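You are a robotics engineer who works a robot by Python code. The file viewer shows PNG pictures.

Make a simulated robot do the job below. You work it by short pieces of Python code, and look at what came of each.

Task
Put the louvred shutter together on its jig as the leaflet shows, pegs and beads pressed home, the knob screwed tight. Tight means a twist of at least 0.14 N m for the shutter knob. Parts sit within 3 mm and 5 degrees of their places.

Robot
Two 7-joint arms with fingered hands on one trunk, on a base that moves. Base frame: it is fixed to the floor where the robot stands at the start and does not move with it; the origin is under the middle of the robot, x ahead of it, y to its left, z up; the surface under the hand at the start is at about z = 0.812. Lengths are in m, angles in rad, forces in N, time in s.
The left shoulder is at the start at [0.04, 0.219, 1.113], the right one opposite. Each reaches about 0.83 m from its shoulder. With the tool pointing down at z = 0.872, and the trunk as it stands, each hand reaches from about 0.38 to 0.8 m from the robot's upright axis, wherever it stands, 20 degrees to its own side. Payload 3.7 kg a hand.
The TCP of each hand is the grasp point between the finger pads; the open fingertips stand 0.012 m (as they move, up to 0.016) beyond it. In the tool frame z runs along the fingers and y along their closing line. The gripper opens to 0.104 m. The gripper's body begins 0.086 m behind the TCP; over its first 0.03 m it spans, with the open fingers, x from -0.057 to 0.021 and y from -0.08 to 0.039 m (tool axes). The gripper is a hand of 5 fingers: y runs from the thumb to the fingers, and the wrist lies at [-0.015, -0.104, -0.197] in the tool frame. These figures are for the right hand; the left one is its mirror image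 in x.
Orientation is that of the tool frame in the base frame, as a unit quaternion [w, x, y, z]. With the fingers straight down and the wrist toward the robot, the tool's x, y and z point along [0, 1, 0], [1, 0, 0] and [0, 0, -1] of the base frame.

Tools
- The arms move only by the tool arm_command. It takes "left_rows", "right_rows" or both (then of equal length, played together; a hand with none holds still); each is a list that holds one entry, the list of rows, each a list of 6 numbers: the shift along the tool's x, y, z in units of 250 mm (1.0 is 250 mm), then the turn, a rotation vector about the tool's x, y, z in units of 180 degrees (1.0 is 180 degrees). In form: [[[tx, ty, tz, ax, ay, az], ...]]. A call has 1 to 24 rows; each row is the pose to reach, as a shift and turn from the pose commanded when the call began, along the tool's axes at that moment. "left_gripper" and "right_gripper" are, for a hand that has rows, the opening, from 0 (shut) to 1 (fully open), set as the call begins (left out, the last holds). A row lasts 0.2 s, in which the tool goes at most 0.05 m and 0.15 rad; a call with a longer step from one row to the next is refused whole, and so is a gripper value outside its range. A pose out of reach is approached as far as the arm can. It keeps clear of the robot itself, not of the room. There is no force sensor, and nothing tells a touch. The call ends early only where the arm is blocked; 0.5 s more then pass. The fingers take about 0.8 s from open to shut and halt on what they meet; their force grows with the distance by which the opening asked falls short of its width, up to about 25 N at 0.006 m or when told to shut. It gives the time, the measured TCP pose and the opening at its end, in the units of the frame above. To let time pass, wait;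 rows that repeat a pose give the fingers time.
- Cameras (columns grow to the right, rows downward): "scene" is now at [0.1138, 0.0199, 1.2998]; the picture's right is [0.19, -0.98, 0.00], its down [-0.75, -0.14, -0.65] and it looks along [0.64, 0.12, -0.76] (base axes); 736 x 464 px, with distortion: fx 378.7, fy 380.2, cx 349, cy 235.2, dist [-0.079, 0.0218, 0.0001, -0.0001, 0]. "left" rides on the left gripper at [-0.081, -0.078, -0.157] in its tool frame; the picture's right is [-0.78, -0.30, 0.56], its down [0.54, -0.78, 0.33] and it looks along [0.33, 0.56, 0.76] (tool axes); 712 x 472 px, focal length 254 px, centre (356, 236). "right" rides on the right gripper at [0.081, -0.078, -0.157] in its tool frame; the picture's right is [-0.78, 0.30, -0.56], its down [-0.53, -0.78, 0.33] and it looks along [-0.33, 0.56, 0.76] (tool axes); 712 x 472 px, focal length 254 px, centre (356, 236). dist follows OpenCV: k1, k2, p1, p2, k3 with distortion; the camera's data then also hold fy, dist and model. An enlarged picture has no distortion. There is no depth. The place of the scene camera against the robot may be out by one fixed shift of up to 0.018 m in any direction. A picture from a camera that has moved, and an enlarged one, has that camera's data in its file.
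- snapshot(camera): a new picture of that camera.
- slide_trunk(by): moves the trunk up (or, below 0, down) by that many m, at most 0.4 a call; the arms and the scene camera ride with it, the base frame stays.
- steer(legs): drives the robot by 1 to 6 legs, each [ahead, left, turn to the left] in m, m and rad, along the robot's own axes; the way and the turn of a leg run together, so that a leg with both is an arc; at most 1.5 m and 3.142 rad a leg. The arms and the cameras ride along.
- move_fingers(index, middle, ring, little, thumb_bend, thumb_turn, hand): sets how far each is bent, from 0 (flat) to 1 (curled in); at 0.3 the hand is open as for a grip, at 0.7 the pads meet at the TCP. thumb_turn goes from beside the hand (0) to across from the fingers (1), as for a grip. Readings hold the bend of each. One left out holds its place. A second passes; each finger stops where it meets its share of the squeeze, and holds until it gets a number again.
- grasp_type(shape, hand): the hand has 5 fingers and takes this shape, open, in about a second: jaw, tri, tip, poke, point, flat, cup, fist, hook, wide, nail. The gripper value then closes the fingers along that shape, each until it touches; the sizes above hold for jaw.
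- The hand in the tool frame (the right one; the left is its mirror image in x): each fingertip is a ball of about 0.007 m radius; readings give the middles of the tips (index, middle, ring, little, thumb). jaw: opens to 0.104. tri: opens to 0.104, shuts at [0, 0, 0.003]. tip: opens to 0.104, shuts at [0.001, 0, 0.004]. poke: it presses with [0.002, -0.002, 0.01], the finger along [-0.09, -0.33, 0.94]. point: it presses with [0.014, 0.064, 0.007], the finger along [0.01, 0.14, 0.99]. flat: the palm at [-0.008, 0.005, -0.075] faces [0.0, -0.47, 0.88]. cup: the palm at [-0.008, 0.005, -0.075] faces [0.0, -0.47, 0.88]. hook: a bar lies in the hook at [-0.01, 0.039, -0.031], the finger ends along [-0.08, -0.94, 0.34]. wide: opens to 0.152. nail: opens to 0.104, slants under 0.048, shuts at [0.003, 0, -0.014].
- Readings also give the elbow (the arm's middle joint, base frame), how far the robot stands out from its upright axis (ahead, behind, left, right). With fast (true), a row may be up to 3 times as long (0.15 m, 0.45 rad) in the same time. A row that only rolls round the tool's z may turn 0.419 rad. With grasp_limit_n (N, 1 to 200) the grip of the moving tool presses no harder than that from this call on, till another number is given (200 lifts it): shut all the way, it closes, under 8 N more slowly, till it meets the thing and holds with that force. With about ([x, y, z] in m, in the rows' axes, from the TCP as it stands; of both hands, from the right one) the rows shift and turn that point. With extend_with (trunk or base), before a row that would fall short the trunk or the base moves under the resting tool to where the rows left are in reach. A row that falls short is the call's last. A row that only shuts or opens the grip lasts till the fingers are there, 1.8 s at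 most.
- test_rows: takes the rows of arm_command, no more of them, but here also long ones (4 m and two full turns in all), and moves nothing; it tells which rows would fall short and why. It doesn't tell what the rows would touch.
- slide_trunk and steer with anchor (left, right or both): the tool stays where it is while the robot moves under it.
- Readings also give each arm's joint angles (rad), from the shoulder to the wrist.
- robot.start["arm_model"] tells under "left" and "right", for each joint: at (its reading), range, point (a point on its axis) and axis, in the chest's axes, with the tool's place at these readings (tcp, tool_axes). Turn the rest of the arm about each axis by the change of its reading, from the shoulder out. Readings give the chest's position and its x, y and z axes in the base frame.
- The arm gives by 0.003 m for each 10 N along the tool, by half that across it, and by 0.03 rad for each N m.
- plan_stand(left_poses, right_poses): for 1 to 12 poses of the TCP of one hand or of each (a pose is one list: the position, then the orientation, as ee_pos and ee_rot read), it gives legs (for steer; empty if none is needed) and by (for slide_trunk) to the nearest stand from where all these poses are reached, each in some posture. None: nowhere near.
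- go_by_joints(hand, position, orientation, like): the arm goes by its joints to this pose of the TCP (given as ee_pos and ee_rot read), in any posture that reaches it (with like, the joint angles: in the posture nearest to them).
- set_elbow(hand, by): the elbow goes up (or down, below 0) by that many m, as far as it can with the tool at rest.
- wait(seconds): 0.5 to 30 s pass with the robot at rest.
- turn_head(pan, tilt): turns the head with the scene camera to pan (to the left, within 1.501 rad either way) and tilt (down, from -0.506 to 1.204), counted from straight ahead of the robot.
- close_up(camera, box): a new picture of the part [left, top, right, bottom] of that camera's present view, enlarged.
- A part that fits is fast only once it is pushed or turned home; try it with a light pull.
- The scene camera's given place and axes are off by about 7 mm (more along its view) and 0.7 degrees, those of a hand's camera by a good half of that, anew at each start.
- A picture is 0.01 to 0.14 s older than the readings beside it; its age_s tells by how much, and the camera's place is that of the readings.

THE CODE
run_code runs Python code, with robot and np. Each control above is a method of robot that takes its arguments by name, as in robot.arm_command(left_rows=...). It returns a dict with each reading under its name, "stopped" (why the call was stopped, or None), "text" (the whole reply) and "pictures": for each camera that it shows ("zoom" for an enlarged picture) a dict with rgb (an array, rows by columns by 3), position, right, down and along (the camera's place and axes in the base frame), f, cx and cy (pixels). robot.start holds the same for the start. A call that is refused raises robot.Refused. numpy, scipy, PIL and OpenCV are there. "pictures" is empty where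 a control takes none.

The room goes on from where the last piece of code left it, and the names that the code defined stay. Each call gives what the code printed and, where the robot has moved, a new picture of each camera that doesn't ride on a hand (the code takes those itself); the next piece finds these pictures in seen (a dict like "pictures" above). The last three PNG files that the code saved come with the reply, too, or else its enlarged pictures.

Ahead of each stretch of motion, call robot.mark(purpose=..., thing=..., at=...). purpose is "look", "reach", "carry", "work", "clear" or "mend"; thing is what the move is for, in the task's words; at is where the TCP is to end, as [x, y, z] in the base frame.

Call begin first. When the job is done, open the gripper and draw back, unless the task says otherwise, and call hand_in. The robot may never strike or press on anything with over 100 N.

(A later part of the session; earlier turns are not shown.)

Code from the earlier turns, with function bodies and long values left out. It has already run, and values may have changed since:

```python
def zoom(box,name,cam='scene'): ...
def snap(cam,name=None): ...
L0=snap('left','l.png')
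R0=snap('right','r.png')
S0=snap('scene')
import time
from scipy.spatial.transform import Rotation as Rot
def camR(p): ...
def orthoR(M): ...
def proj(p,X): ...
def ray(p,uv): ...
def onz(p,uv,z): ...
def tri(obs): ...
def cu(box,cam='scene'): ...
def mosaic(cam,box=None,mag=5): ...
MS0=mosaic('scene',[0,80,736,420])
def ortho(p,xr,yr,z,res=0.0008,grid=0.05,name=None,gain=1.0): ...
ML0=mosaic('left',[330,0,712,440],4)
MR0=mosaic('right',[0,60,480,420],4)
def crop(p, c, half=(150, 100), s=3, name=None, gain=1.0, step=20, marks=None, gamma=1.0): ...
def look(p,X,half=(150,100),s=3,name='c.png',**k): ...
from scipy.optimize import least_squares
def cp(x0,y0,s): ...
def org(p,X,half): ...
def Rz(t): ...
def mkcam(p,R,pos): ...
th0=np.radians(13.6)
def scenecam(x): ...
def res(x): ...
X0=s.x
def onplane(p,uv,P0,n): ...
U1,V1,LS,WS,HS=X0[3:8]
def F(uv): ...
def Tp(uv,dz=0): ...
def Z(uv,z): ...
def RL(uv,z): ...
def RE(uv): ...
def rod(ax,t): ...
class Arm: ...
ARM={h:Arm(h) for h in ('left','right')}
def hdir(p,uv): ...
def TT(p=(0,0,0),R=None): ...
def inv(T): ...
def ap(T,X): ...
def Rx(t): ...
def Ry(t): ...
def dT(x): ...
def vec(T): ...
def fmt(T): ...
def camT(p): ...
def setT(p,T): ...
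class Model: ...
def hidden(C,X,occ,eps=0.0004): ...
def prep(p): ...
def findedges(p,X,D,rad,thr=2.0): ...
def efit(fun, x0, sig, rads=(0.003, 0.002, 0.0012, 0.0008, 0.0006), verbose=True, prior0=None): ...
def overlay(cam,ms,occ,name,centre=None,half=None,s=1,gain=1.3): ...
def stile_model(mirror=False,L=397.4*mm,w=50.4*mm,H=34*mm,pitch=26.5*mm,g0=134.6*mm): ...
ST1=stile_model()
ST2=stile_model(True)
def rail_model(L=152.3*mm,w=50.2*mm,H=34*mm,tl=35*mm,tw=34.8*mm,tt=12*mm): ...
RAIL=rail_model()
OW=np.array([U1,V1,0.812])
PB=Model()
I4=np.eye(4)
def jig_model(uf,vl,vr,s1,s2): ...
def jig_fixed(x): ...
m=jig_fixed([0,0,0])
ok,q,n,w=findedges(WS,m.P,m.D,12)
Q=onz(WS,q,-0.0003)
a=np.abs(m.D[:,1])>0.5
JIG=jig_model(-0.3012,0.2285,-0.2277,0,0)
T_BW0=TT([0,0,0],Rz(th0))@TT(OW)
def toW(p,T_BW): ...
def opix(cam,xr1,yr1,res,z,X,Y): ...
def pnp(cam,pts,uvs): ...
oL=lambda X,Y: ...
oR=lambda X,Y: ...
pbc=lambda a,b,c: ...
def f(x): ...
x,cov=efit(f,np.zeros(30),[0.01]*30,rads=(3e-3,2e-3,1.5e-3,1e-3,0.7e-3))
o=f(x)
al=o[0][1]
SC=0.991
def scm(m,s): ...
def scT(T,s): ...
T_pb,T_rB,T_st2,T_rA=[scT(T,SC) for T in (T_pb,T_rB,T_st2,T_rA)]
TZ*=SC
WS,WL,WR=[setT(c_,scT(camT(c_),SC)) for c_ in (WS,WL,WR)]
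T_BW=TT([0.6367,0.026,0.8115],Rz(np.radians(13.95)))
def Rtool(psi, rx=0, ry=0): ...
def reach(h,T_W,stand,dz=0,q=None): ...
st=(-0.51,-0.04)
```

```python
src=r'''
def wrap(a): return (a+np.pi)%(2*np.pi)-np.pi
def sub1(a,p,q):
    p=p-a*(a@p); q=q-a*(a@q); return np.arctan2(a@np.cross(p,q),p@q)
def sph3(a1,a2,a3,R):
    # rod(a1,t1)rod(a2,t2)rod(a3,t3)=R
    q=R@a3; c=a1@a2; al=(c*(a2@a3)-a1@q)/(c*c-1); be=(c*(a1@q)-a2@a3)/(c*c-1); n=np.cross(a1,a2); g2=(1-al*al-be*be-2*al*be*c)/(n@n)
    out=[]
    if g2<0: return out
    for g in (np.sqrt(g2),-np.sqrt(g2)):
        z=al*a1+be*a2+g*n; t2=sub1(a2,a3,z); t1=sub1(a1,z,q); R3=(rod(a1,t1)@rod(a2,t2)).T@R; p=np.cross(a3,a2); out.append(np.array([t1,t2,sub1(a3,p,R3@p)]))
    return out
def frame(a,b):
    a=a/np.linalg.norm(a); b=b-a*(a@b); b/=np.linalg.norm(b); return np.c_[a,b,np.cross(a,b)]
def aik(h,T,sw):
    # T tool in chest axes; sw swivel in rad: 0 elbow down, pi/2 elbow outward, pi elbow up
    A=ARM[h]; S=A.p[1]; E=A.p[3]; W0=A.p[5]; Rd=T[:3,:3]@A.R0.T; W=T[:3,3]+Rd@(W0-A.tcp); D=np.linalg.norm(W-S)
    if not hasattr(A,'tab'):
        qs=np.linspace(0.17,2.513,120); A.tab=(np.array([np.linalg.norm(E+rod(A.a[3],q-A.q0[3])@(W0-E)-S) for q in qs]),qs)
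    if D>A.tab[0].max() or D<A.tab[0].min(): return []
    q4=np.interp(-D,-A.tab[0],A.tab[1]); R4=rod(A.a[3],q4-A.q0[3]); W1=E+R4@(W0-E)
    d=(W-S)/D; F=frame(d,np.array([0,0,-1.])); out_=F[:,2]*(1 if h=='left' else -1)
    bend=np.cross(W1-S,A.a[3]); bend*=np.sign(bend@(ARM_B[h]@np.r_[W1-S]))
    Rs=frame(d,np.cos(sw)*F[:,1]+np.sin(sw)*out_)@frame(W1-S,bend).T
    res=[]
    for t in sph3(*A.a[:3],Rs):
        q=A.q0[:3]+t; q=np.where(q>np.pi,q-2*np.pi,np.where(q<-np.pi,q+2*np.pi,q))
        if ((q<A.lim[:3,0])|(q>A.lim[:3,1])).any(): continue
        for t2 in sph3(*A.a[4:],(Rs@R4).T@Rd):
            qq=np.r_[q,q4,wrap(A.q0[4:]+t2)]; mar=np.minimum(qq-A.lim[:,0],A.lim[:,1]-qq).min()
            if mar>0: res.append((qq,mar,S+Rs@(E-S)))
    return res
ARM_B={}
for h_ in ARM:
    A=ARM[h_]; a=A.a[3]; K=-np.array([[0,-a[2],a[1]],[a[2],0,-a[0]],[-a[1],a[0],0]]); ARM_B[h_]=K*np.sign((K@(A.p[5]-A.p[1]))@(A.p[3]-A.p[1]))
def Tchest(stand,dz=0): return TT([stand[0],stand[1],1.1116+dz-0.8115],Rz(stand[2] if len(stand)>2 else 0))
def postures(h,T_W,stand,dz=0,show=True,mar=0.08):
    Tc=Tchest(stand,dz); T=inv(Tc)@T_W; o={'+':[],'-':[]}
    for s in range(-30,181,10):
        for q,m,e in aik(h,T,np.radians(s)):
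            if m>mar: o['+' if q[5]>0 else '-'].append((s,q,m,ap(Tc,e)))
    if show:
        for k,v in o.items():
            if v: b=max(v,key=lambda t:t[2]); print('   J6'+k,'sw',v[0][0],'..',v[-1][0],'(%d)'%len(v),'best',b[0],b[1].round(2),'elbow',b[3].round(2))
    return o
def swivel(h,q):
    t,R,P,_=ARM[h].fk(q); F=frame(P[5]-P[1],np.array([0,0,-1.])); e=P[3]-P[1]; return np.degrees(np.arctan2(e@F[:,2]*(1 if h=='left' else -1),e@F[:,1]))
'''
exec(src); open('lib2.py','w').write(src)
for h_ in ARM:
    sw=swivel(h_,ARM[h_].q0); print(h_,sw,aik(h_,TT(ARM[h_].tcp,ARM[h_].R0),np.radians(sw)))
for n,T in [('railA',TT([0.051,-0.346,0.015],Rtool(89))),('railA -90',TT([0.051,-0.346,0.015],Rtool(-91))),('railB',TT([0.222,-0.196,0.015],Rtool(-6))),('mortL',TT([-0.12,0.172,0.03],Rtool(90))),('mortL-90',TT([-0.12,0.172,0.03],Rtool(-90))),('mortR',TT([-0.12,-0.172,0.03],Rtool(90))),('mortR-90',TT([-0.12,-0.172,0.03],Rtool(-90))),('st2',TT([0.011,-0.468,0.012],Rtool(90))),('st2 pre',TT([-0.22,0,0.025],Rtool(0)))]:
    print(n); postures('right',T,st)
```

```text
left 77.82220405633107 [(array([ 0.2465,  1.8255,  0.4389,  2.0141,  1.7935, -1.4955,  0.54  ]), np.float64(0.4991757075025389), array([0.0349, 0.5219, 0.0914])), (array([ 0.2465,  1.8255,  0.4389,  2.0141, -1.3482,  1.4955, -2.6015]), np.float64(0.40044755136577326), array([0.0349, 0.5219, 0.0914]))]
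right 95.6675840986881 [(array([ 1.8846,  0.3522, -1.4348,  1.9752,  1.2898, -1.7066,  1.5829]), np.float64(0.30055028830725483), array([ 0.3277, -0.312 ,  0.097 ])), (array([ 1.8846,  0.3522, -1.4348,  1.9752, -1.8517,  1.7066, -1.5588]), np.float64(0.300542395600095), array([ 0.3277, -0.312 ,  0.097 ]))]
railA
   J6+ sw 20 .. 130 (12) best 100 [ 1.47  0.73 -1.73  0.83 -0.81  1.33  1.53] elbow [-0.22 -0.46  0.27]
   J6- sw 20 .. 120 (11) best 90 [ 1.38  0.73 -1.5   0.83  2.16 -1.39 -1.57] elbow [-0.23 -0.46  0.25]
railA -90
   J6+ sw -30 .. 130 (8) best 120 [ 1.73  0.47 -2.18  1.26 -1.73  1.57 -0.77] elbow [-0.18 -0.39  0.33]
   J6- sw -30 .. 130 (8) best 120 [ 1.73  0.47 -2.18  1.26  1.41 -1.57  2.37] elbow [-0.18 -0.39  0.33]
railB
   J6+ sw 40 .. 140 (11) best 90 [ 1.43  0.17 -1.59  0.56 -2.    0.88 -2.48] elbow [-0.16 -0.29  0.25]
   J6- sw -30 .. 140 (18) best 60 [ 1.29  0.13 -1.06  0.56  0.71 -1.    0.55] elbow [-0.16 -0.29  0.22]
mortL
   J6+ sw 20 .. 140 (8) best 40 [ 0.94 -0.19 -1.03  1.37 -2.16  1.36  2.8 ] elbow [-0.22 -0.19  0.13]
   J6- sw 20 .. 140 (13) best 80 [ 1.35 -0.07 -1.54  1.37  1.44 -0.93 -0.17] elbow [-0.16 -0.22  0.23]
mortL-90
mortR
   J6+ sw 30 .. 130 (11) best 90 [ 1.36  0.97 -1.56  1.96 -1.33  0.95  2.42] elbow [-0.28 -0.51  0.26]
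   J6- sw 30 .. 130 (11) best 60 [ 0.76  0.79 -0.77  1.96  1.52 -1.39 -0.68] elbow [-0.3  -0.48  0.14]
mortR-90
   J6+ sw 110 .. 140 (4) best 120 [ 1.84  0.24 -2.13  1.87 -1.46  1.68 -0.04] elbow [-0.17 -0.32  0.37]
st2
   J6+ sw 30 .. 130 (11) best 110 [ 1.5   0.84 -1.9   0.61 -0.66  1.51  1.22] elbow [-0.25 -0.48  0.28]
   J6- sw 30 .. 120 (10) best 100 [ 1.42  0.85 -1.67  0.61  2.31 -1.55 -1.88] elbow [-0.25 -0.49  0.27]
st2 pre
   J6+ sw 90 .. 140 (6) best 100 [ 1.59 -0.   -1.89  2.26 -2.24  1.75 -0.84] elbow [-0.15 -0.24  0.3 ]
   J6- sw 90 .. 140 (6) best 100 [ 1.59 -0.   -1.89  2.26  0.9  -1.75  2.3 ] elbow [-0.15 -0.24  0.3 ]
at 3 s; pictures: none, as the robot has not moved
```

```python
src=r'''
LAST={'r':robot.start}
def q2R(q): return Rot.from_quat([q[1],q[2],q[3],q[0]]).as_matrix()
def R2q(R): x,y,z,w=Rot.from_matrix(R).as_quat(); return [float(w),float(x),float(y),float(z)]
def measB(h,r=None):
    r=r or LAST['r']; return TT(r[h+'_ee_pos'],q2R(r[h+'_ee_rot']))
def measW(h,r=None): return inv(T_BW)@measB(h,r)
def row(T0,T):
    v=vec(inv(T0)@T); return [float(a) for a in np.r_[v[:3]/0.25,v[3:]/np.pi]]
def lerpT(A,B,t): return TT(A[:3,3]*(1-t)+B[:3,3]*t,A[:3,:3]@Rot.from_rotvec(t*Rot.from_matrix(A[:3,:3].T@B[:3,:3]).as_rotvec()).as_matrix())
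def dist2(A,B): v=vec(inv(A)@B); return np.linalg.norm(v[:3]),np.linalg.norm(v[3:])
def path(T0,wps,v=0.04,w=0.13,blend=0.03,v0=0.012,v1=0.006,acc=0.012):
    # wps: poses or (pose, m per row); rounded corners, eased start and stop; gives one pose per row
    P=[T0];V=[]
    for x in wps:
        T,s=x if isinstance(x,tuple) else (x,v); P.append(T); V.append(s)
    n=len(V); Ls=[max(dist2(P[i],P[i+1])[0],dist2(P[i],P[i+1])[1]*v/w,1e-6) for i in range(n)]
    b=[0]+[min(blend,0.45*Ls[i],0.45*Ls[i+1]) for i in range(n-1)]+[0]
    D=[T0];S=[V[0]]
    for i in range(n):
        t0,t1=b[i]/Ls[i],1-b[i+1]/Ls[i]
        for t in np.linspace(t0,t1,max(int(Ls[i]*(t1-t0)/0.001),2)+1)[1:]: D.append(lerpT(P[i],P[i+1],t)); S.append(V[i])
        if i<n-1:
            A=D[-1];B=P[i+1];C=lerpT(P[i+1],P[i+2],b[i+1]/Ls[i+1])
            for t in np.linspace(0,1,30)[1:]: D.append(lerpT(lerpT(A,B,t),lerpT(B,C,t),t)); S.append(max(V[i],V[i+1]))
    ds=np.array([max(a,c*v/w,1e-9) for a,c in (dist2(D[i],D[i+1]) for i in range(len(D)-1))]); S=np.array(S,float)
    S[0]=min(S[0],v0*0.5); S[-1]=min(S[-1],v1*0.5)
    for i in range(len(ds)): S[i+1]=min(S[i+1],np.sqrt(S[i]**2+2*acc*ds[i]))
    for i in range(len(ds)-1,-1,-1): S[i]=min(S[i],np.sqrt(S[i+1]**2+2*acc*ds[i]))
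    t=np.r_[0,np.cumsum(ds/(0.5*(S[1:]+S[:-1])))]; N=max(int(np.ceil(t[-1])),1); out=[]
    for k in range(1,N+1):
        tk=t[-1]*k/N; i=min(np.searchsorted(t,tk,side='right')-1,len(ds)-1); out.append(lerpT(D[i],D[i+1],min((tk-t[i])/(t[i+1]-t[i]),1)))
    return out
def status(r,hs=('left','right')):
    print('t',r['clock'],'stopped',r['stopped'],'out',r['stands out'],'chest z',r['chest position'][2])
    for h in hs:
        M=measW(h,r); C=inv(T_BW)@CMD[h]; e=M[:3,3]-C[:3,3]; er=Rot.from_matrix(M[:3,:3]@C[:3,:3].T).as_rotvec()
        print(' ',h,'W',(M[:3,3]*1000).round(1),'err',(e*1000).round(1),np.degrees(er).round(2),'grip',r[h+'_grip_width'],'q',np.array(r[h+'_joint angles']).round(2),'elb',ap(inv(T_BW),r[h+'_elbow']).round(2))
def extra(r):
    ks=[k for k in robot.start if k not in ('text','pictures','arm_model')]
    return [l for l in r['text'].split('\n') if l.strip() and not any(l.startswith(k) for k in ks)]
def play(left=None,right=None,lg=None,rg=None,quiet=False,**kw):
    # left/right: lists of tool poses in W, one per row
    ps={h:[T_BW@T for T in p] for h,p in (('left',left),('right',right)) if p is not None}
    n=max(len(p) for p in ps.values())
    for h in ps: ps[h]+= [ps[h][-1]]*(n-len(ps[h]))
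    nc=int(np.ceil(n/24)); cuts=np.linspace(0,n,nc+1).round().astype(int)
    for c in range(nc):
        a=dict(kw)
        for h,g in (('left',lg),('right',rg)):
            if h in ps:
                a[h+'_rows']=[[row(CMD[h],T) for T in ps[h][cuts[c]:cuts[c+1]]]]
                if g is not None and c==0: a[h+'_gripper']=float(g)
        r=robot.arm_command(**a); LAST['r']=r
        for h in ps: CMD[h]=ps[h][cuts[c+1]-1]
        ex=extra(r)
        if ex and not quiet or r['stopped']: print(ex)
        if r['stopped']:
            status(r,ps); raise RuntimeError('stopped: %s'%r['stopped'])
    if not quiet: status(r,ps)
    return r
def cmdW(h): return inv(T_BW)@CMD[h]
def go(h,wps,g=None,lim=None,quiet=False,hold=0,**k):
    p=path(cmdW(h),wps,**k); p+=[p[-1]]*hold; kw={} if lim is None else {'grasp_limit_n':lim}
    return play(**{h:p,h[0]+'g':g},quiet=quiet,**kw)
def grip(h,g,lim=None,quiet=False):
    kw={} if lim is None else {'grasp_limit_n':lim}
    return play(**{h:[cmdW(h)],h[0]+'g':g},quiet=quiet,**kw)
def test(h,poses):
    r=robot.test_rows(**{h+'_rows':[[row(CMD[h],T_BW@T) for T in poses]]}); return r['text'] if 'text' in r else r
def mark(p,thing,T):
    X=T[:3,3] if np.ndim(T)==2 else T; robot.mark(purpose=p,thing=thing,at=[round(float(a),4) for a in ap(T_BW,X)])
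def sh(T,du=0,dv=0,dz=0): return TT([du,dv,dz])@T
'''
exec(src); open('lib3.py','w').write(src)
Rdown=np.array([[0,1,0],[1,0,0],[0,0,-1.]])
CMD={h_:TT(robot.start[h_+'_ee_pos'],Rdown) for h_ in ARM}
for P in ([0.34,0,0.84],[0.29,0,0.84],[0.29,-0.05,0.84],[0.31,0.0,0.84]):
    print(P,test('right',[inv(T_BW)@TT(P,Rdown)]))
```

```text
[0.34, 0, 0.84] every row is in reach
right fingertips at the last pose, as now bent (base frame): [[0.397, 0.005, 0.839], [0.398, -0.012, 0.838], [0.398, -0.029, 0.842], [0.396, -0.044, 0.861], [0.28, -0.001, 0.84]]
[0.29, 0, 0.84] every row is in reach
right fingertips at the last pose, as now bent (base frame): [[0.347, 0.005, 0.839], [0.348, -0.012, 0.838], [0.348, -0.029, 0.842], [0.346, -0.044, 0.861], [0.23, -0.001, 0.84]]
[0.29, -0.05, 0.84] right hand would fall short: row 1 (row 1: joint 4 at its end (1 is at the shoulder); short by 0.011 m and 0.0 rad; the last pose is in reach with the trunk moved by 0.05 m; with extend_with the robot looks for a place from which the rows are in reach)
right fingertips at the last pose, as now bent (base frame): [[0.347, -0.045, 0.839], [0.348, -0.062, 0.838], [0.348, -0.079, 0.842], [0.346, -0.094, 0.861], [0.23, -0.051, 0.84]]
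[0.31, 0.0, 0.84] every row is in reach
right fingertips at the last pose, as now bent (base frame): [[0.367, 0.005, 0.839], [0.368, -0.012, 0.838], [0.368, -0.029, 0.842], [0.366, -0.044, 0.861], [0.25, -0.001, 0.84]]
at 3 s; pictures: scene
```

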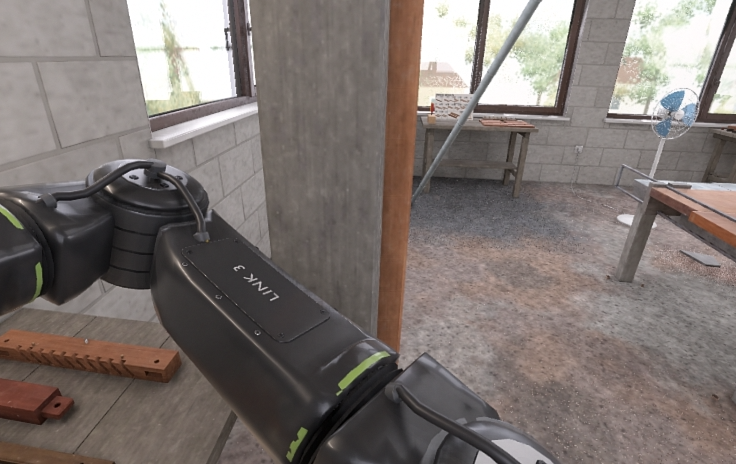

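```python
st=(-0.50,0.0)
print('RIGHT')
for n,T in [('railA',TT([0.051,-0.346,0.015],Rtool(89))),('railB',TT([0.222,-0.196,0.015],Rtool(-6))),('mortL',TT([-0.12,0.172,0.03],Rtool(90))),('mortR',TT([-0.12,-0.172,0.03],Rtool(90))),('st2',TT([0.011,-0.468,0.012],Rtool(90))),('st2 p10',TT([0.011,-0.468,0.012],Rtool(90,0,-10))),('st2 pre',TT([-0.22,0,0.025],Rtool(0))),('st2 pre p10',TT([-0.22,0,0.025],Rtool(0,0,-10))),('bead2',TT([-0.05,-0.27,0.0],Rtool(90))),('beadnear',TT([-0.165,0,0.05],Rtool(0))),('beadfar',TT([0.014,0,0.05],Rtool(0))),('knob',TT([0.242,0.079,0.016],Rtool(20,10)))]:
    print(n,round(reach('right',T,st)[0],3)); postures('right',T,st)
print('LEFT')
for n,T in [('peg0',TT([-0.013,0.39,0.03],Rtool(0))),('peg3',TT([-0.013,0.527,0.03],Rtool(0))),('peg3-45',TT([-0.013,0.527,0.03],Rtool(-45))),('hFL',TT([0.017,0.172,0.05],Rtool(-30))),('hFR',TT([0.017,-0.172,0.05],Rtool(-45))),('hNL',TT([-0.168,0.172,0.05],Rtool(-60))),('hNR',TT([-0.168,-0.172,0.05],Rtool(-60))),('slat0',TT([-0.18,0.275,0.03],Rtool(-90))),('slat9',TT([-0.18,0.575,0.03],Rtool(-90))),('put0',TT([-0.075,-0.14,0.05],Rtool(-90,35))),('put9',TT([-0.075,0.1,0.05],Rtool(-90,35))),('bead1',TT([-0.075,0.41,0.0],Rtool(0))),('knob',TT([0.242,0.079,0.016],Rtool(-15))),('knob10',TT([0.242,0.079,0.016],Rtool(-15,-10)))]:
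    print(n,round(reach('left',T,st)[0],3),T[:3,2].round(2)); postures('left',T,st)
```

```text
RIGHT
railA 0.58
   J6+ sw 20 .. 130 (12) best 110 [ 1.55  0.76 -1.93  0.78 -0.64  1.35  1.4 ] elbow [-0.22 -0.43  0.29]
   J6- sw 20 .. 120 (11) best 90 [ 1.37  0.78 -1.49  0.78  2.16 -1.45 -1.65] elbow [-0.23 -0.43  0.25]
railB 0.585
   J6+ sw 40 .. 140 (11) best 110 [ 1.54  0.29 -1.94  0.72 -1.73  0.77 -2.4 ] elbow [-0.15 -0.29  0.28]
   J6- sw -30 .. 140 (18) best 70 [ 1.3   0.29 -1.21  0.72  0.85 -1.    0.6 ] elbow [-0.16 -0.29  0.22]
mortL 0.464
   J6+ sw 10 .. 150 (8) best 30 [ 0.8  -0.14 -0.89  1.55 -2.26  1.52  2.76] elbow [-0.23 -0.16  0.09]
   J6- sw 10 .. 140 (14) best 80 [ 1.34  0.07 -1.54  1.55  1.41 -0.94 -0.12] elbow [-0.15 -0.22  0.23]
mortR 0.368
   J6+ sw 30 .. 140 (12) best 60 [ 0.65  0.87 -0.63  1.98 -1.57  1.44  2.38] elbow [-0.32 -0.46  0.14]
   J6- sw 30 .. 130 (11) best 60 [ 0.65  0.87 -0.63  1.98  1.57 -1.44 -0.76] elbow [-0.32 -0.46  0.14]
st2 0.608
   J6+ sw 20 .. 140 (13) best 100 [ 1.4   0.79 -1.65  0.36 -0.85  1.68  1.11] elbow [-0.23 -0.43  0.26]
   J6- sw 20 .. 120 (11) best 100 [ 1.4   0.79 -1.65  0.36  2.29 -1.68 -2.03] elbow [-0.23 -0.43  0.26]
st2 p10 0.58
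   J6+ sw 20 .. 130 (12) best 110 [ 1.53  1.01 -1.92  0.77 -0.63  1.38  1.08] elbow [-0.28 -0.48  0.29]
   J6- sw 20 .. 120 (11) best 90 [ 1.29  1.02 -1.39  0.77  2.18 -1.47 -1.97] elbow [-0.28 -0.48  0.25]
st2 pre 0.259
   J6+ sw -20 .. 150 (8) best 100 [ 1.59  0.1  -1.92  2.4  -2.29  1.78 -0.8 ] elbow [-0.14 -0.23  0.3 ]
   J6- sw -20 .. 150 (8) best 100 [ 1.59  0.1  -1.92  2.4   0.86 -1.78  2.34] elbow [-0.14 -0.23  0.3 ]
st2 pre p10 0.288
   J6+ sw 100 .. 140 (5) best 110 [ 1.73 -0.07 -1.98  2.3  -2.07  1.74 -0.79] elbow [-0.15 -0.18  0.34]
   J6- sw 100 .. 140 (5) best 110 [ 1.73 -0.07 -1.98  2.3   1.08 -1.74  2.35] elbow [-0.15 -0.18  0.34]
bead2 0.464
   J6+ sw 30 .. 120 (10) best 90 [ 1.22  1.07 -1.42  1.55 -1.11  1.16  1.87] elbow [-0.3  -0.49  0.25]
   J6- sw 30 .. 120 (10) best 90 [ 1.22  1.07 -1.42  1.55  2.03 -1.16 -1.27] elbow [-0.3  -0.49  0.25]
beadnear 0.286
   J6+ sw 80 .. 160 (9) best 100 [ 1.63  0.23 -1.83  2.3  -2.25  1.68 -1.03] elbow [-0.15 -0.27  0.31]
   J6- sw 80 .. 160 (9) best 100 [ 1.63  0.23 -1.83  2.3   0.89 -1.68  2.11] elbow [-0.15 -0.27  0.31]
beadfar 0.427
   J6+ sw 50 .. 150 (11) best 100 [ 1.61  0.3  -1.8   1.73 -2.23  1.31 -1.56] elbow [-0.15 -0.3   0.31]
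   J6- sw 0 .. 150 (16) best 100 [ 1.61  0.3  -1.8   1.73  0.92 -1.31  1.58] elbow [-0.15 -0.3   0.31]
knob 0.699
LEFT
peg0 0.399 [ 0.  0. -1.]
   J6+ sw 50 .. 150 (12) best 100 [ 1.62  1.36 -1.88  1.85 -2.05  0.78 -2.42] elbow [-0.38  0.52  0.3 ]
   J6- sw -30 .. 150 (20) best 60 [ 0.33  1.02 -0.18  1.85  0.88 -1.27  0.35] elbow [-0.39  0.49  0.15]
peg3 0.479 [ 0.  0. -1.]
   J6+ sw 0 .. 170 (9) best 150 [-0.73  2.19 -0.16  1.48 -0.01  0.21  2.2 ] elbow [-0.32  0.48  0.42]
   J6- sw -30 .. 170 (20) best 80 [ 0.4   1.32 -0.38  1.48  1.34 -0.93  0.  ] elbow [-0.41  0.52  0.23]
peg3-45 0.556 [ 0.  0. -1.]
   J6+ sw 0 .. 160 (15) best 100 [ 1.43  1.26 -1.66  0.99 -0.86  1.11  1.86] elbow [-0.35  0.51  0.28]
   J6- sw 0 .. 160 (14) best 80 [ 0.96  1.21 -0.9   0.99  1.94 -1.26 -1.18] elbow [-0.35  0.51  0.24]
hFL 0.399 [ 0.  0. -1.]
   J6+ sw 10 .. 130 (9) best 110 [ 1.84  0.86 -2.1   1.85 -1.9   0.64 -2.47] elbow [-0.25  0.45  0.35]
   J6- sw -20 .. 130 (16) best 60 [ 0.86  0.77 -0.79  1.85  0.96 -1.29  0.28] elbow [-0.27  0.43  0.16]
hFR 0.518 [ 0.  0. -1.]
   J6+ sw 40 .. 150 (12) best 90 [ 1.48 -0.03 -1.63  1.25 -2.    0.94 -2.5 ] elbow [-0.15  0.19  0.27]
   J6- sw 20 .. 150 (14) best 90 [ 1.48 -0.03 -1.63  1.25  1.14 -0.94  0.64] elbow [-0.15  0.19  0.27]
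hNL 0.265 [ 0.  0. -1.]
   J6+ sw 30 .. 140 (5) best 30 [ 0.21  0.52 -0.03  2.38 -2.04  1.81  2.85] elbow [-0.38  0.37  0.04]
   J6- sw 30 .. 140 (13) best 30 [ 0.21  0.52 -0.03  2.38  1.1  -1.81 -0.29] elbow [-0.38  0.37  0.04]
hNR 0.39 [ 0.  0. -1.]
   J6+ sw 30 .. 150 (13) best 80 [ 1.35  0.05 -1.56  1.89 -2.26  1.19 -2.28] elbow [-0.15  0.21  0.23]
   J6- sw 10 .. 150 (15) best 80 [ 1.35  0.05 -1.56  1.89  0.88 -1.19  0.86] elbow [-0.15  0.21  0.23]
slat0 0.346 [ 0.  0. -1.]
   J6+ sw 40 .. 150 (12) best 70 [ 0.13  1.16 -0.13  2.07 -1.37  1.44  2.11] elbow [-0.42  0.51  0.18]
   J6- sw 40 .. 130 (10) best 70 [ 0.13  1.16 -0.13  2.07  1.77 -1.44 -1.03] elbow [-0.42  0.51  0.18]
slat9 0.554 [ 0.  0. -1.]
   J6+ sw 70 .. 180 (12) best 140 [-0.82  1.92 -0.01  1.01 -0.31  1.48  0.79] elbow [-0.37  0.52  0.36]
   J6- sw 70 .. 130 (7) best 100 [ 1.17  1.47 -1.39  1.01  2.22 -1.68 -2.07] elbow [-0.41  0.53  0.28]
put0 0.557 [-0.    0.57 -0.82]
   J6+ sw 70 .. 110 (5) best 90 [ 1.52 -0.29 -1.61  0.98 -1.59  1.49  2.85] elbow [-0.16  0.11  0.29]
   J6- sw 70 .. 110 (5) best 90 [ 1.52 -0.29 -1.61  0.98  1.55 -1.49 -0.29] elbow [-0.16  0.11  0.29]
put9 0.427 [-0.    0.57 -0.82]
   J6+ sw 60 .. 140 (9) best 130 [ 2.02  0.29 -2.28  1.73 -1.13  0.96  2.71] elbow [-0.18  0.29  0.42]
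   J6- sw 60 .. 140 (9) best 100 [ 1.66  0.46 -1.78  1.73  1.64 -1.36 -0.32] elbow [-0.17  0.34  0.32]
bead1 0.365 [ 0.  0. -1.]
   J6+ sw 0 .. 160 (12) best 100 [ 0.38  1.53 -0.72  1.99 -2.16  0.73 -2.44] elbow [-0.44  0.53  0.28]
   J6- sw -30 .. 160 (20) best 40 [ 0.    0.7   0.31  1.99  0.75 -1.45  0.06] elbow [-0.44  0.43  0.06]
knob 0.62 [ 0.  0. -1.]
knob10 0.591 [ 0.17 -0.04 -0.98]
   J6+ sw 60 .. 140 (9) best 110 [ 1.5   0.14 -1.95  0.64 -1.64  0.5  -2.69] elbow [-0.15  0.24  0.27]
   J6- sw -30 .. 140 (18) best 90 [ 1.39  0.16 -1.6   0.64  1.21 -0.61  0.4 ] elbow [-0.15  0.25  0.24]
at 3 s; pictures: none, as the robot has not moved
```

```python
POST=np.array([-0.412,-0.44])
def postclear(h,q,Tc):
    t,R,P,_=ARM[h].fk(q); pts=ap(Tc,np.vstack([np.linspace(P[1],P[3],12),np.linspace(P[3],P[5],8)]))
    dd=np.maximum(np.c_[pts[:,0]-POST[0],pts[:,1]-POST[1]],0); return np.linalg.norm(dd,axis=1).min()
st1=(-0.505,0.025,np.radians(10))
for n,T in [('railA pre',TT([0.04,-0.346,0.10],Rtool(89))),('railA',TT([0.051,-0.346,0.015],Rtool(89))),('mid',TT([-0.1,-0.26,0.08],Rtool(89))),('railB',TT([0.222,-0.196,0.015],Rtool(-6))),('mortL',TT([-0.12,0.172,0.03],Rtool(90))),('mortR',TT([-0.12,-0.172,0.03],Rtool(90))),('st2',TT([0.011,-0.468,0.012],Rtool(90))),('st2 p8',TT([0.011,-0.468,0.012],Rtool(90,0,-8))),('st2 mid',TT([-0.1,-0.25,0.1],Rtool(45,0,-8))),('st2 pre',TT([-0.22,0,0.025],Rtool(0))),('st2 pre p8',TT([-0.22,0,0.025],Rtool(0,0,-8))),('st2 in',TT([-0.176,0,0.025],Rtool(0,0,-8)))]:
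    print(n,round(reach('right',T,st1)[0],3),end=' '); o=postures('right',T,st1,show=False)['-']
    print([ (s,round(postclear('right',q,Tchest(st1)),3)) for s,q,m_,e_ in o if s%20==0])
Tc=Tchest(st1); T=TT([0.03,-0.346,0.13],Rtool(89)); o=postures('right',T,st1)
qg=[q for s,q,m_,e_ in o['-'] if s==100][0]; q0=ARM['right'].q0
for t in np.linspace(0,1,11):
    q=q0*(1-t)+qg*t; tt,R,P,_=ARM['right'].fk(q); Tt=Tc@TT(tt,R); print(round(t,1),Tt[:3,3].round(3),'z',Tt[:3,2].round(2),'cam',ap(Tt,[0.081,-0.078,-0.157]).round(2),round(postclear('right',q,Tc),3))
```

```text
railA pre 0.549 [(60, np.float64(0.148)), (80, np.float64(0.139)), (100, np.float64(0.139)), (120, np.float64(0.149))]
railA 0.566 [(40, np.float64(0.174)), (60, np.float64(0.159)), (80, np.float64(0.152)), (100, np.float64(0.153)), (120, np.float64(0.163))]
mid 0.386 [(60, np.float64(0.061)), (80, np.float64(0.047)), (100, np.float64(0.051)), (120, np.float64(0.069))]
railB 0.552 [(-20, np.float64(0.254)), (0, np.float64(0.254)), (20, np.float64(0.246)), (40, np.float64(0.235)), (60, np.float64(0.226)), (80, np.float64(0.222)), (100, np.float64(0.222)), (120, np.float64(0.229))]
mortL 0.417 [(0, np.float64(0.254)), (20, np.float64(0.254)), (40, np.float64(0.254)), (60, np.float64(0.252)), (80, np.float64(0.25)), (100, np.float64(0.252)), (120, np.float64(0.254)), (140, np.float64(0.254))]
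mortR 0.344 [(40, np.float64(0.101)), (60, np.float64(0.076)), (80, np.float64(0.073)), (100, np.float64(0.085)), (120, np.float64(0.109))]
st2 0.603 [(40, np.float64(0.164)), (60, np.float64(0.157)), (80, np.float64(0.153)), (100, np.float64(0.154)), (120, np.float64(0.158))]
st2 p8 0.583 [(40, np.float64(0.137)), (60, np.float64(0.123)), (80, np.float64(0.116)), (100, np.float64(0.118)), (120, np.float64(0.126))]
st2 mid 0.277 [(40, np.float64(0.053)), (60, np.float64(0.016)), (80, np.float64(0.002)), (80, np.float64(0.002)), (100, np.float64(0.002)), (120, np.float64(0.019)), (140, np.float64(0.055))]
st2 pre 0.215 []
st2 pre p8 0.237 []
st2 in 0.26 [(100, np.float64(0.252)), (120, np.float64(0.254)), (140, np.float64(0.254)), (160, np.float64(0.254))]
   J6+ sw 50 .. 160 (13) best 100 [ 1.93  1.19 -2.03  1.1  -0.75  1.49  1.59] elbow [-0.25 -0.45  0.34]
   J6- sw 50 .. 120 (9) best 100 [ 1.93  1.19 -2.03  1.1   2.39 -1.49 -1.55] elbow [-0.25 -0.45  0.34]
0.0 [-0.086  0.093  0.237] z [ 0.  0. -1.] cam [-0.18  0.16  0.39] 0.25
0.1 [-0.137  0.118  0.223] z [-0.45  0.21 -0.87] cam [-0.14  0.15  0.41] 0.245
0.2 [-0.158  0.155  0.272] z [-0.71  0.52 -0.48] cam [-0.08  0.12  0.44] 0.238
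0.3 [-0.11   0.177  0.359] z [-0.61  0.79  0.04] cam [0.   0.06 0.46] 0.229
0.4 [0.006 0.148 0.436] z [-0.18  0.85  0.49] cam [ 0.08 -0.03  0.45] 0.219
0.5 [0.146 0.052 0.459] z [0.4  0.63 0.67] cam [ 0.13 -0.13  0.41] 0.207
0.6 [ 0.249 -0.093  0.41 ] z [0.84 0.19 0.5 ] cam [ 0.13 -0.23  0.35] 0.194
0.7 [ 0.272 -0.236  0.309] z [ 0.97 -0.24  0.06] cam [ 0.09 -0.31  0.29] 0.18
0.8 [ 0.218 -0.329  0.201] z [ 0.76 -0.45 -0.46] cam [ 0.04 -0.35  0.27] 0.164
0.9 [ 0.123 -0.357  0.134] z [ 0.37 -0.35 -0.86] cam [-0.01 -0.38  0.27] 0.148
1.0 [ 0.03  -0.346  0.13 ] z [ 0.  0. -1.] cam [-0.05 -0.42  0.29] 0.131
at 3 s; pictures: none, as the robot has not moved
```

```python
CAL=[('scene',0,camT(MS0),camT(WS)),('left',0,camT(ML0),camT(WL)),('right',0,camT(MR0),camT(WR))]
T_BW_0=T_BW.copy()
mark('reach','rail',[-0.075,0.0,0.236])
robot.turn_head(pan=0.0,tilt=1.0)
r0=LAST['r']
r=robot.steer(legs=[[0.1386,-0.112,0.2435]]); LAST['r']=r; print(r['text'])
def baseT(r): x,y,t=r['robot x, y, heading']; return TT([x,y,0],Rz(t))
print('stand in W',fmt(inv(T_BW)@baseT(r)))
```

```text
clock: 6.8
left_ee_pos: [0.4078, 0.3567, 1.1472]
left_ee_rot: [0.0, 0.618, 0.786, -0.001]
left_grip_width: 0.1034
left_shape: jaw
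left_bend: [0.3, 0.3, 0.3, 0.3, 0.3, 0.97]
left_fingertips: [[-0.006, 0.0587, 0.0029], [0.0109, 0.059, 0.0034], [0.0274, 0.0607, -0.0001], [0.0429, 0.0566, -0.0186], [-0.0005, -0.0588, 0.0024]]
left_joint angles: [0.244, 1.827, 0.438, 2.012, 1.794, -1.494, 0.539]
left_elbow: [0.0577, 0.4276, 1.2043]
right_ee_pos: [0.5622, 0.0034, 1.0473]
right_ee_rot: [0.0, 0.619, 0.786, -0.001]
right_grip_width: 0.1037
right_shape: jaw
right_bend: [0.3, 0.3, 0.3, 0.3, 0.3, 0.97]
right_fingertips: [[0.0062, 0.0569, 0.0031], [-0.0112, 0.0586, 0.0039], [-0.0284, 0.0588, 0.0002], [-0.0431, 0.0569, -0.0187], [-0.0003, -0.0589, 0.0023]]
right_joint angles: [1.885, 0.353, -1.435, 1.974, -1.852, 1.707, -1.56]
right_elbow: [0.5394, -0.3177, 1.2091]
trunk travel left (down, up): [-0.35, 0.121]
robot x, y, heading: [0.1441, -0.096, 0.238]
stands out: [0.504, 0.374, 0.598, 0.368]
chest position: [0.1464, -0.093, 1.1115]
chest axes: [[0.972, 0.2351, -0.0017], [-0.2351, 0.972, -0.001], [0.0015, 0.0014, 1.0]]
head pan, tilt: [0.002, 0.998]
stand in W mm [-507.48    0.35 -811.5 ] deg [ 0.    0.   -0.31]
at 7 s; pictures: scene
```

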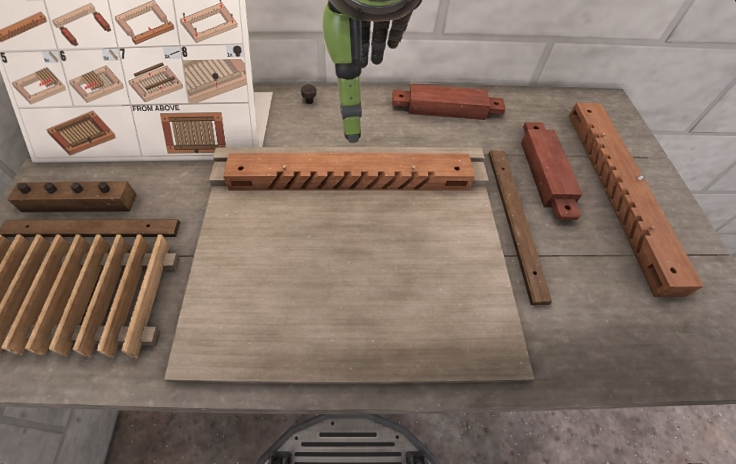

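```python
dB=baseT(r)@inv(baseT(r0))
CMD={h_:dB@CMD[h_] for h_ in CMD}; status(r)
DX={'scene':inv(camT(MS0))@T_BW_0@camT(WS),'left':inv(camT(ML0))@T_BW_0@camT(WL),'right':inv(camT(MR0))@T_BW_0@camT(WR)}
for k,v in DX.items(): print(k,fmt(v))
def inW(p,cam):
    q=setT(p,inv(T_BW)@camT(p)@DX[cam]); q['nom']=camT(p); q['cam']=cam; return prep(q)
WORLD={'st1':(ST1,I4),'jig':(JIG,I4),'pb':(PB,T_pb),'rA':(RAIL,T_rA),'rB':(RAIL,T_rB),'st2':(ST2,T_st2)}
def locate(q,rads=(4e-3,3e-3,2e-3,1.2e-3,0.8e-3,0.6e-3),sig=(0.005,0.01),use=None,occ=()):
    ms=[v for k,v in WORLD.items() if use is None or k in use]; al=list(WORLD.values())+list(occ)
    f=lambda x:[(setT(q,camT(q)@dT(x)),ms,al)]
    x,cov=efit(f,np.zeros(6),[sig[0]]*3+[sig[1]]*3,rads=rads); o=f(x)[0][0]; o['cov']=cov; print('  ',q['cam'],'shift',fmt(dT(x))); return o
t=time.time()
MS1=mosaic('scene',[0,70,736,400],5); ML1=mosaic('left',[300,0,712,472],4); MR1=mosaic('right',[0,60,560,472],3); print(time.time()-t)
WS1=locate(inW(MS1,'scene')); WL1=locate(inW(ML1,'left')); WR1=locate(inW(MR1,'right'))
al=list(WORLD.values())
overlay(WS1,al,al,'c1.png'); overlay(WL1,al,al,'c2.png'); overlay(WR1,al,al,'c3.png')
```

```text
t 6.8 stopped None out [0.504, 0.374, 0.598, 0.368] chest z 1.1115
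  left W [-142.4  376.1  335.7] err [ 0.  -2.9 -0.1] [-0.07  0.09  0.13] grip 0.1034 q [ 0.24  1.83  0.44  2.01  1.79 -1.49  0.54] elb [-0.47  0.53  0.39]
  right W [-77.8  -4.  235.8] err [ 2.2 -1.7  0. ] [-0.07  0.09  0.04] grip 0.1037 q [ 1.88  0.35 -1.44  1.97 -1.85  1.71 -1.56] elb [-0.18 -0.31  0.4 ]
scene mm [-1.    5.72  3.6 ] deg [ 0.88 -0.05 -0.18]
left mm [-3.41  1.16  2.17] deg [-0.09  0.46 -0.21]
right mm [ 0.67 -2.23  0.07] deg [-0.27 -0.09 -0.03]
91.59841418266296
 fit 706/803(0.50) 102/170(0.56) 227/252(0.42) 281/318(0.36) 300/328(0.43) 734/844(0.53) sd [0.12 0.11 0.05 0.17 0.16 0.05]
   scene shift mm [ 0.29 -2.42  0.71] deg [-0.02  0.05 -0.01]
 fit 269/431(0.95) 59/60(0.29) 112/152(0.59) 0/0(0.00) 127/143(0.42) 0/0(0.00) sd [0.51 0.31 0.36 0.53 1.1  0.28]
   left shift mm [ 7.94  1.46 -3.99] deg [ 0.34 -0.86 -0.24]
 fit 648/696(0.35) 56/56(0.14) 5/7(0.75) 155/166(0.56) 122/151(0.53) 240/388(1.02) sd [0.29 0.26 0.13 0.55 0.56 0.31]
   right shift mm [-1.25  0.15  2.93] deg [0.09 0.05 0.18]
at 7 s; pictures: c1.png, c2.png, c3.png
```

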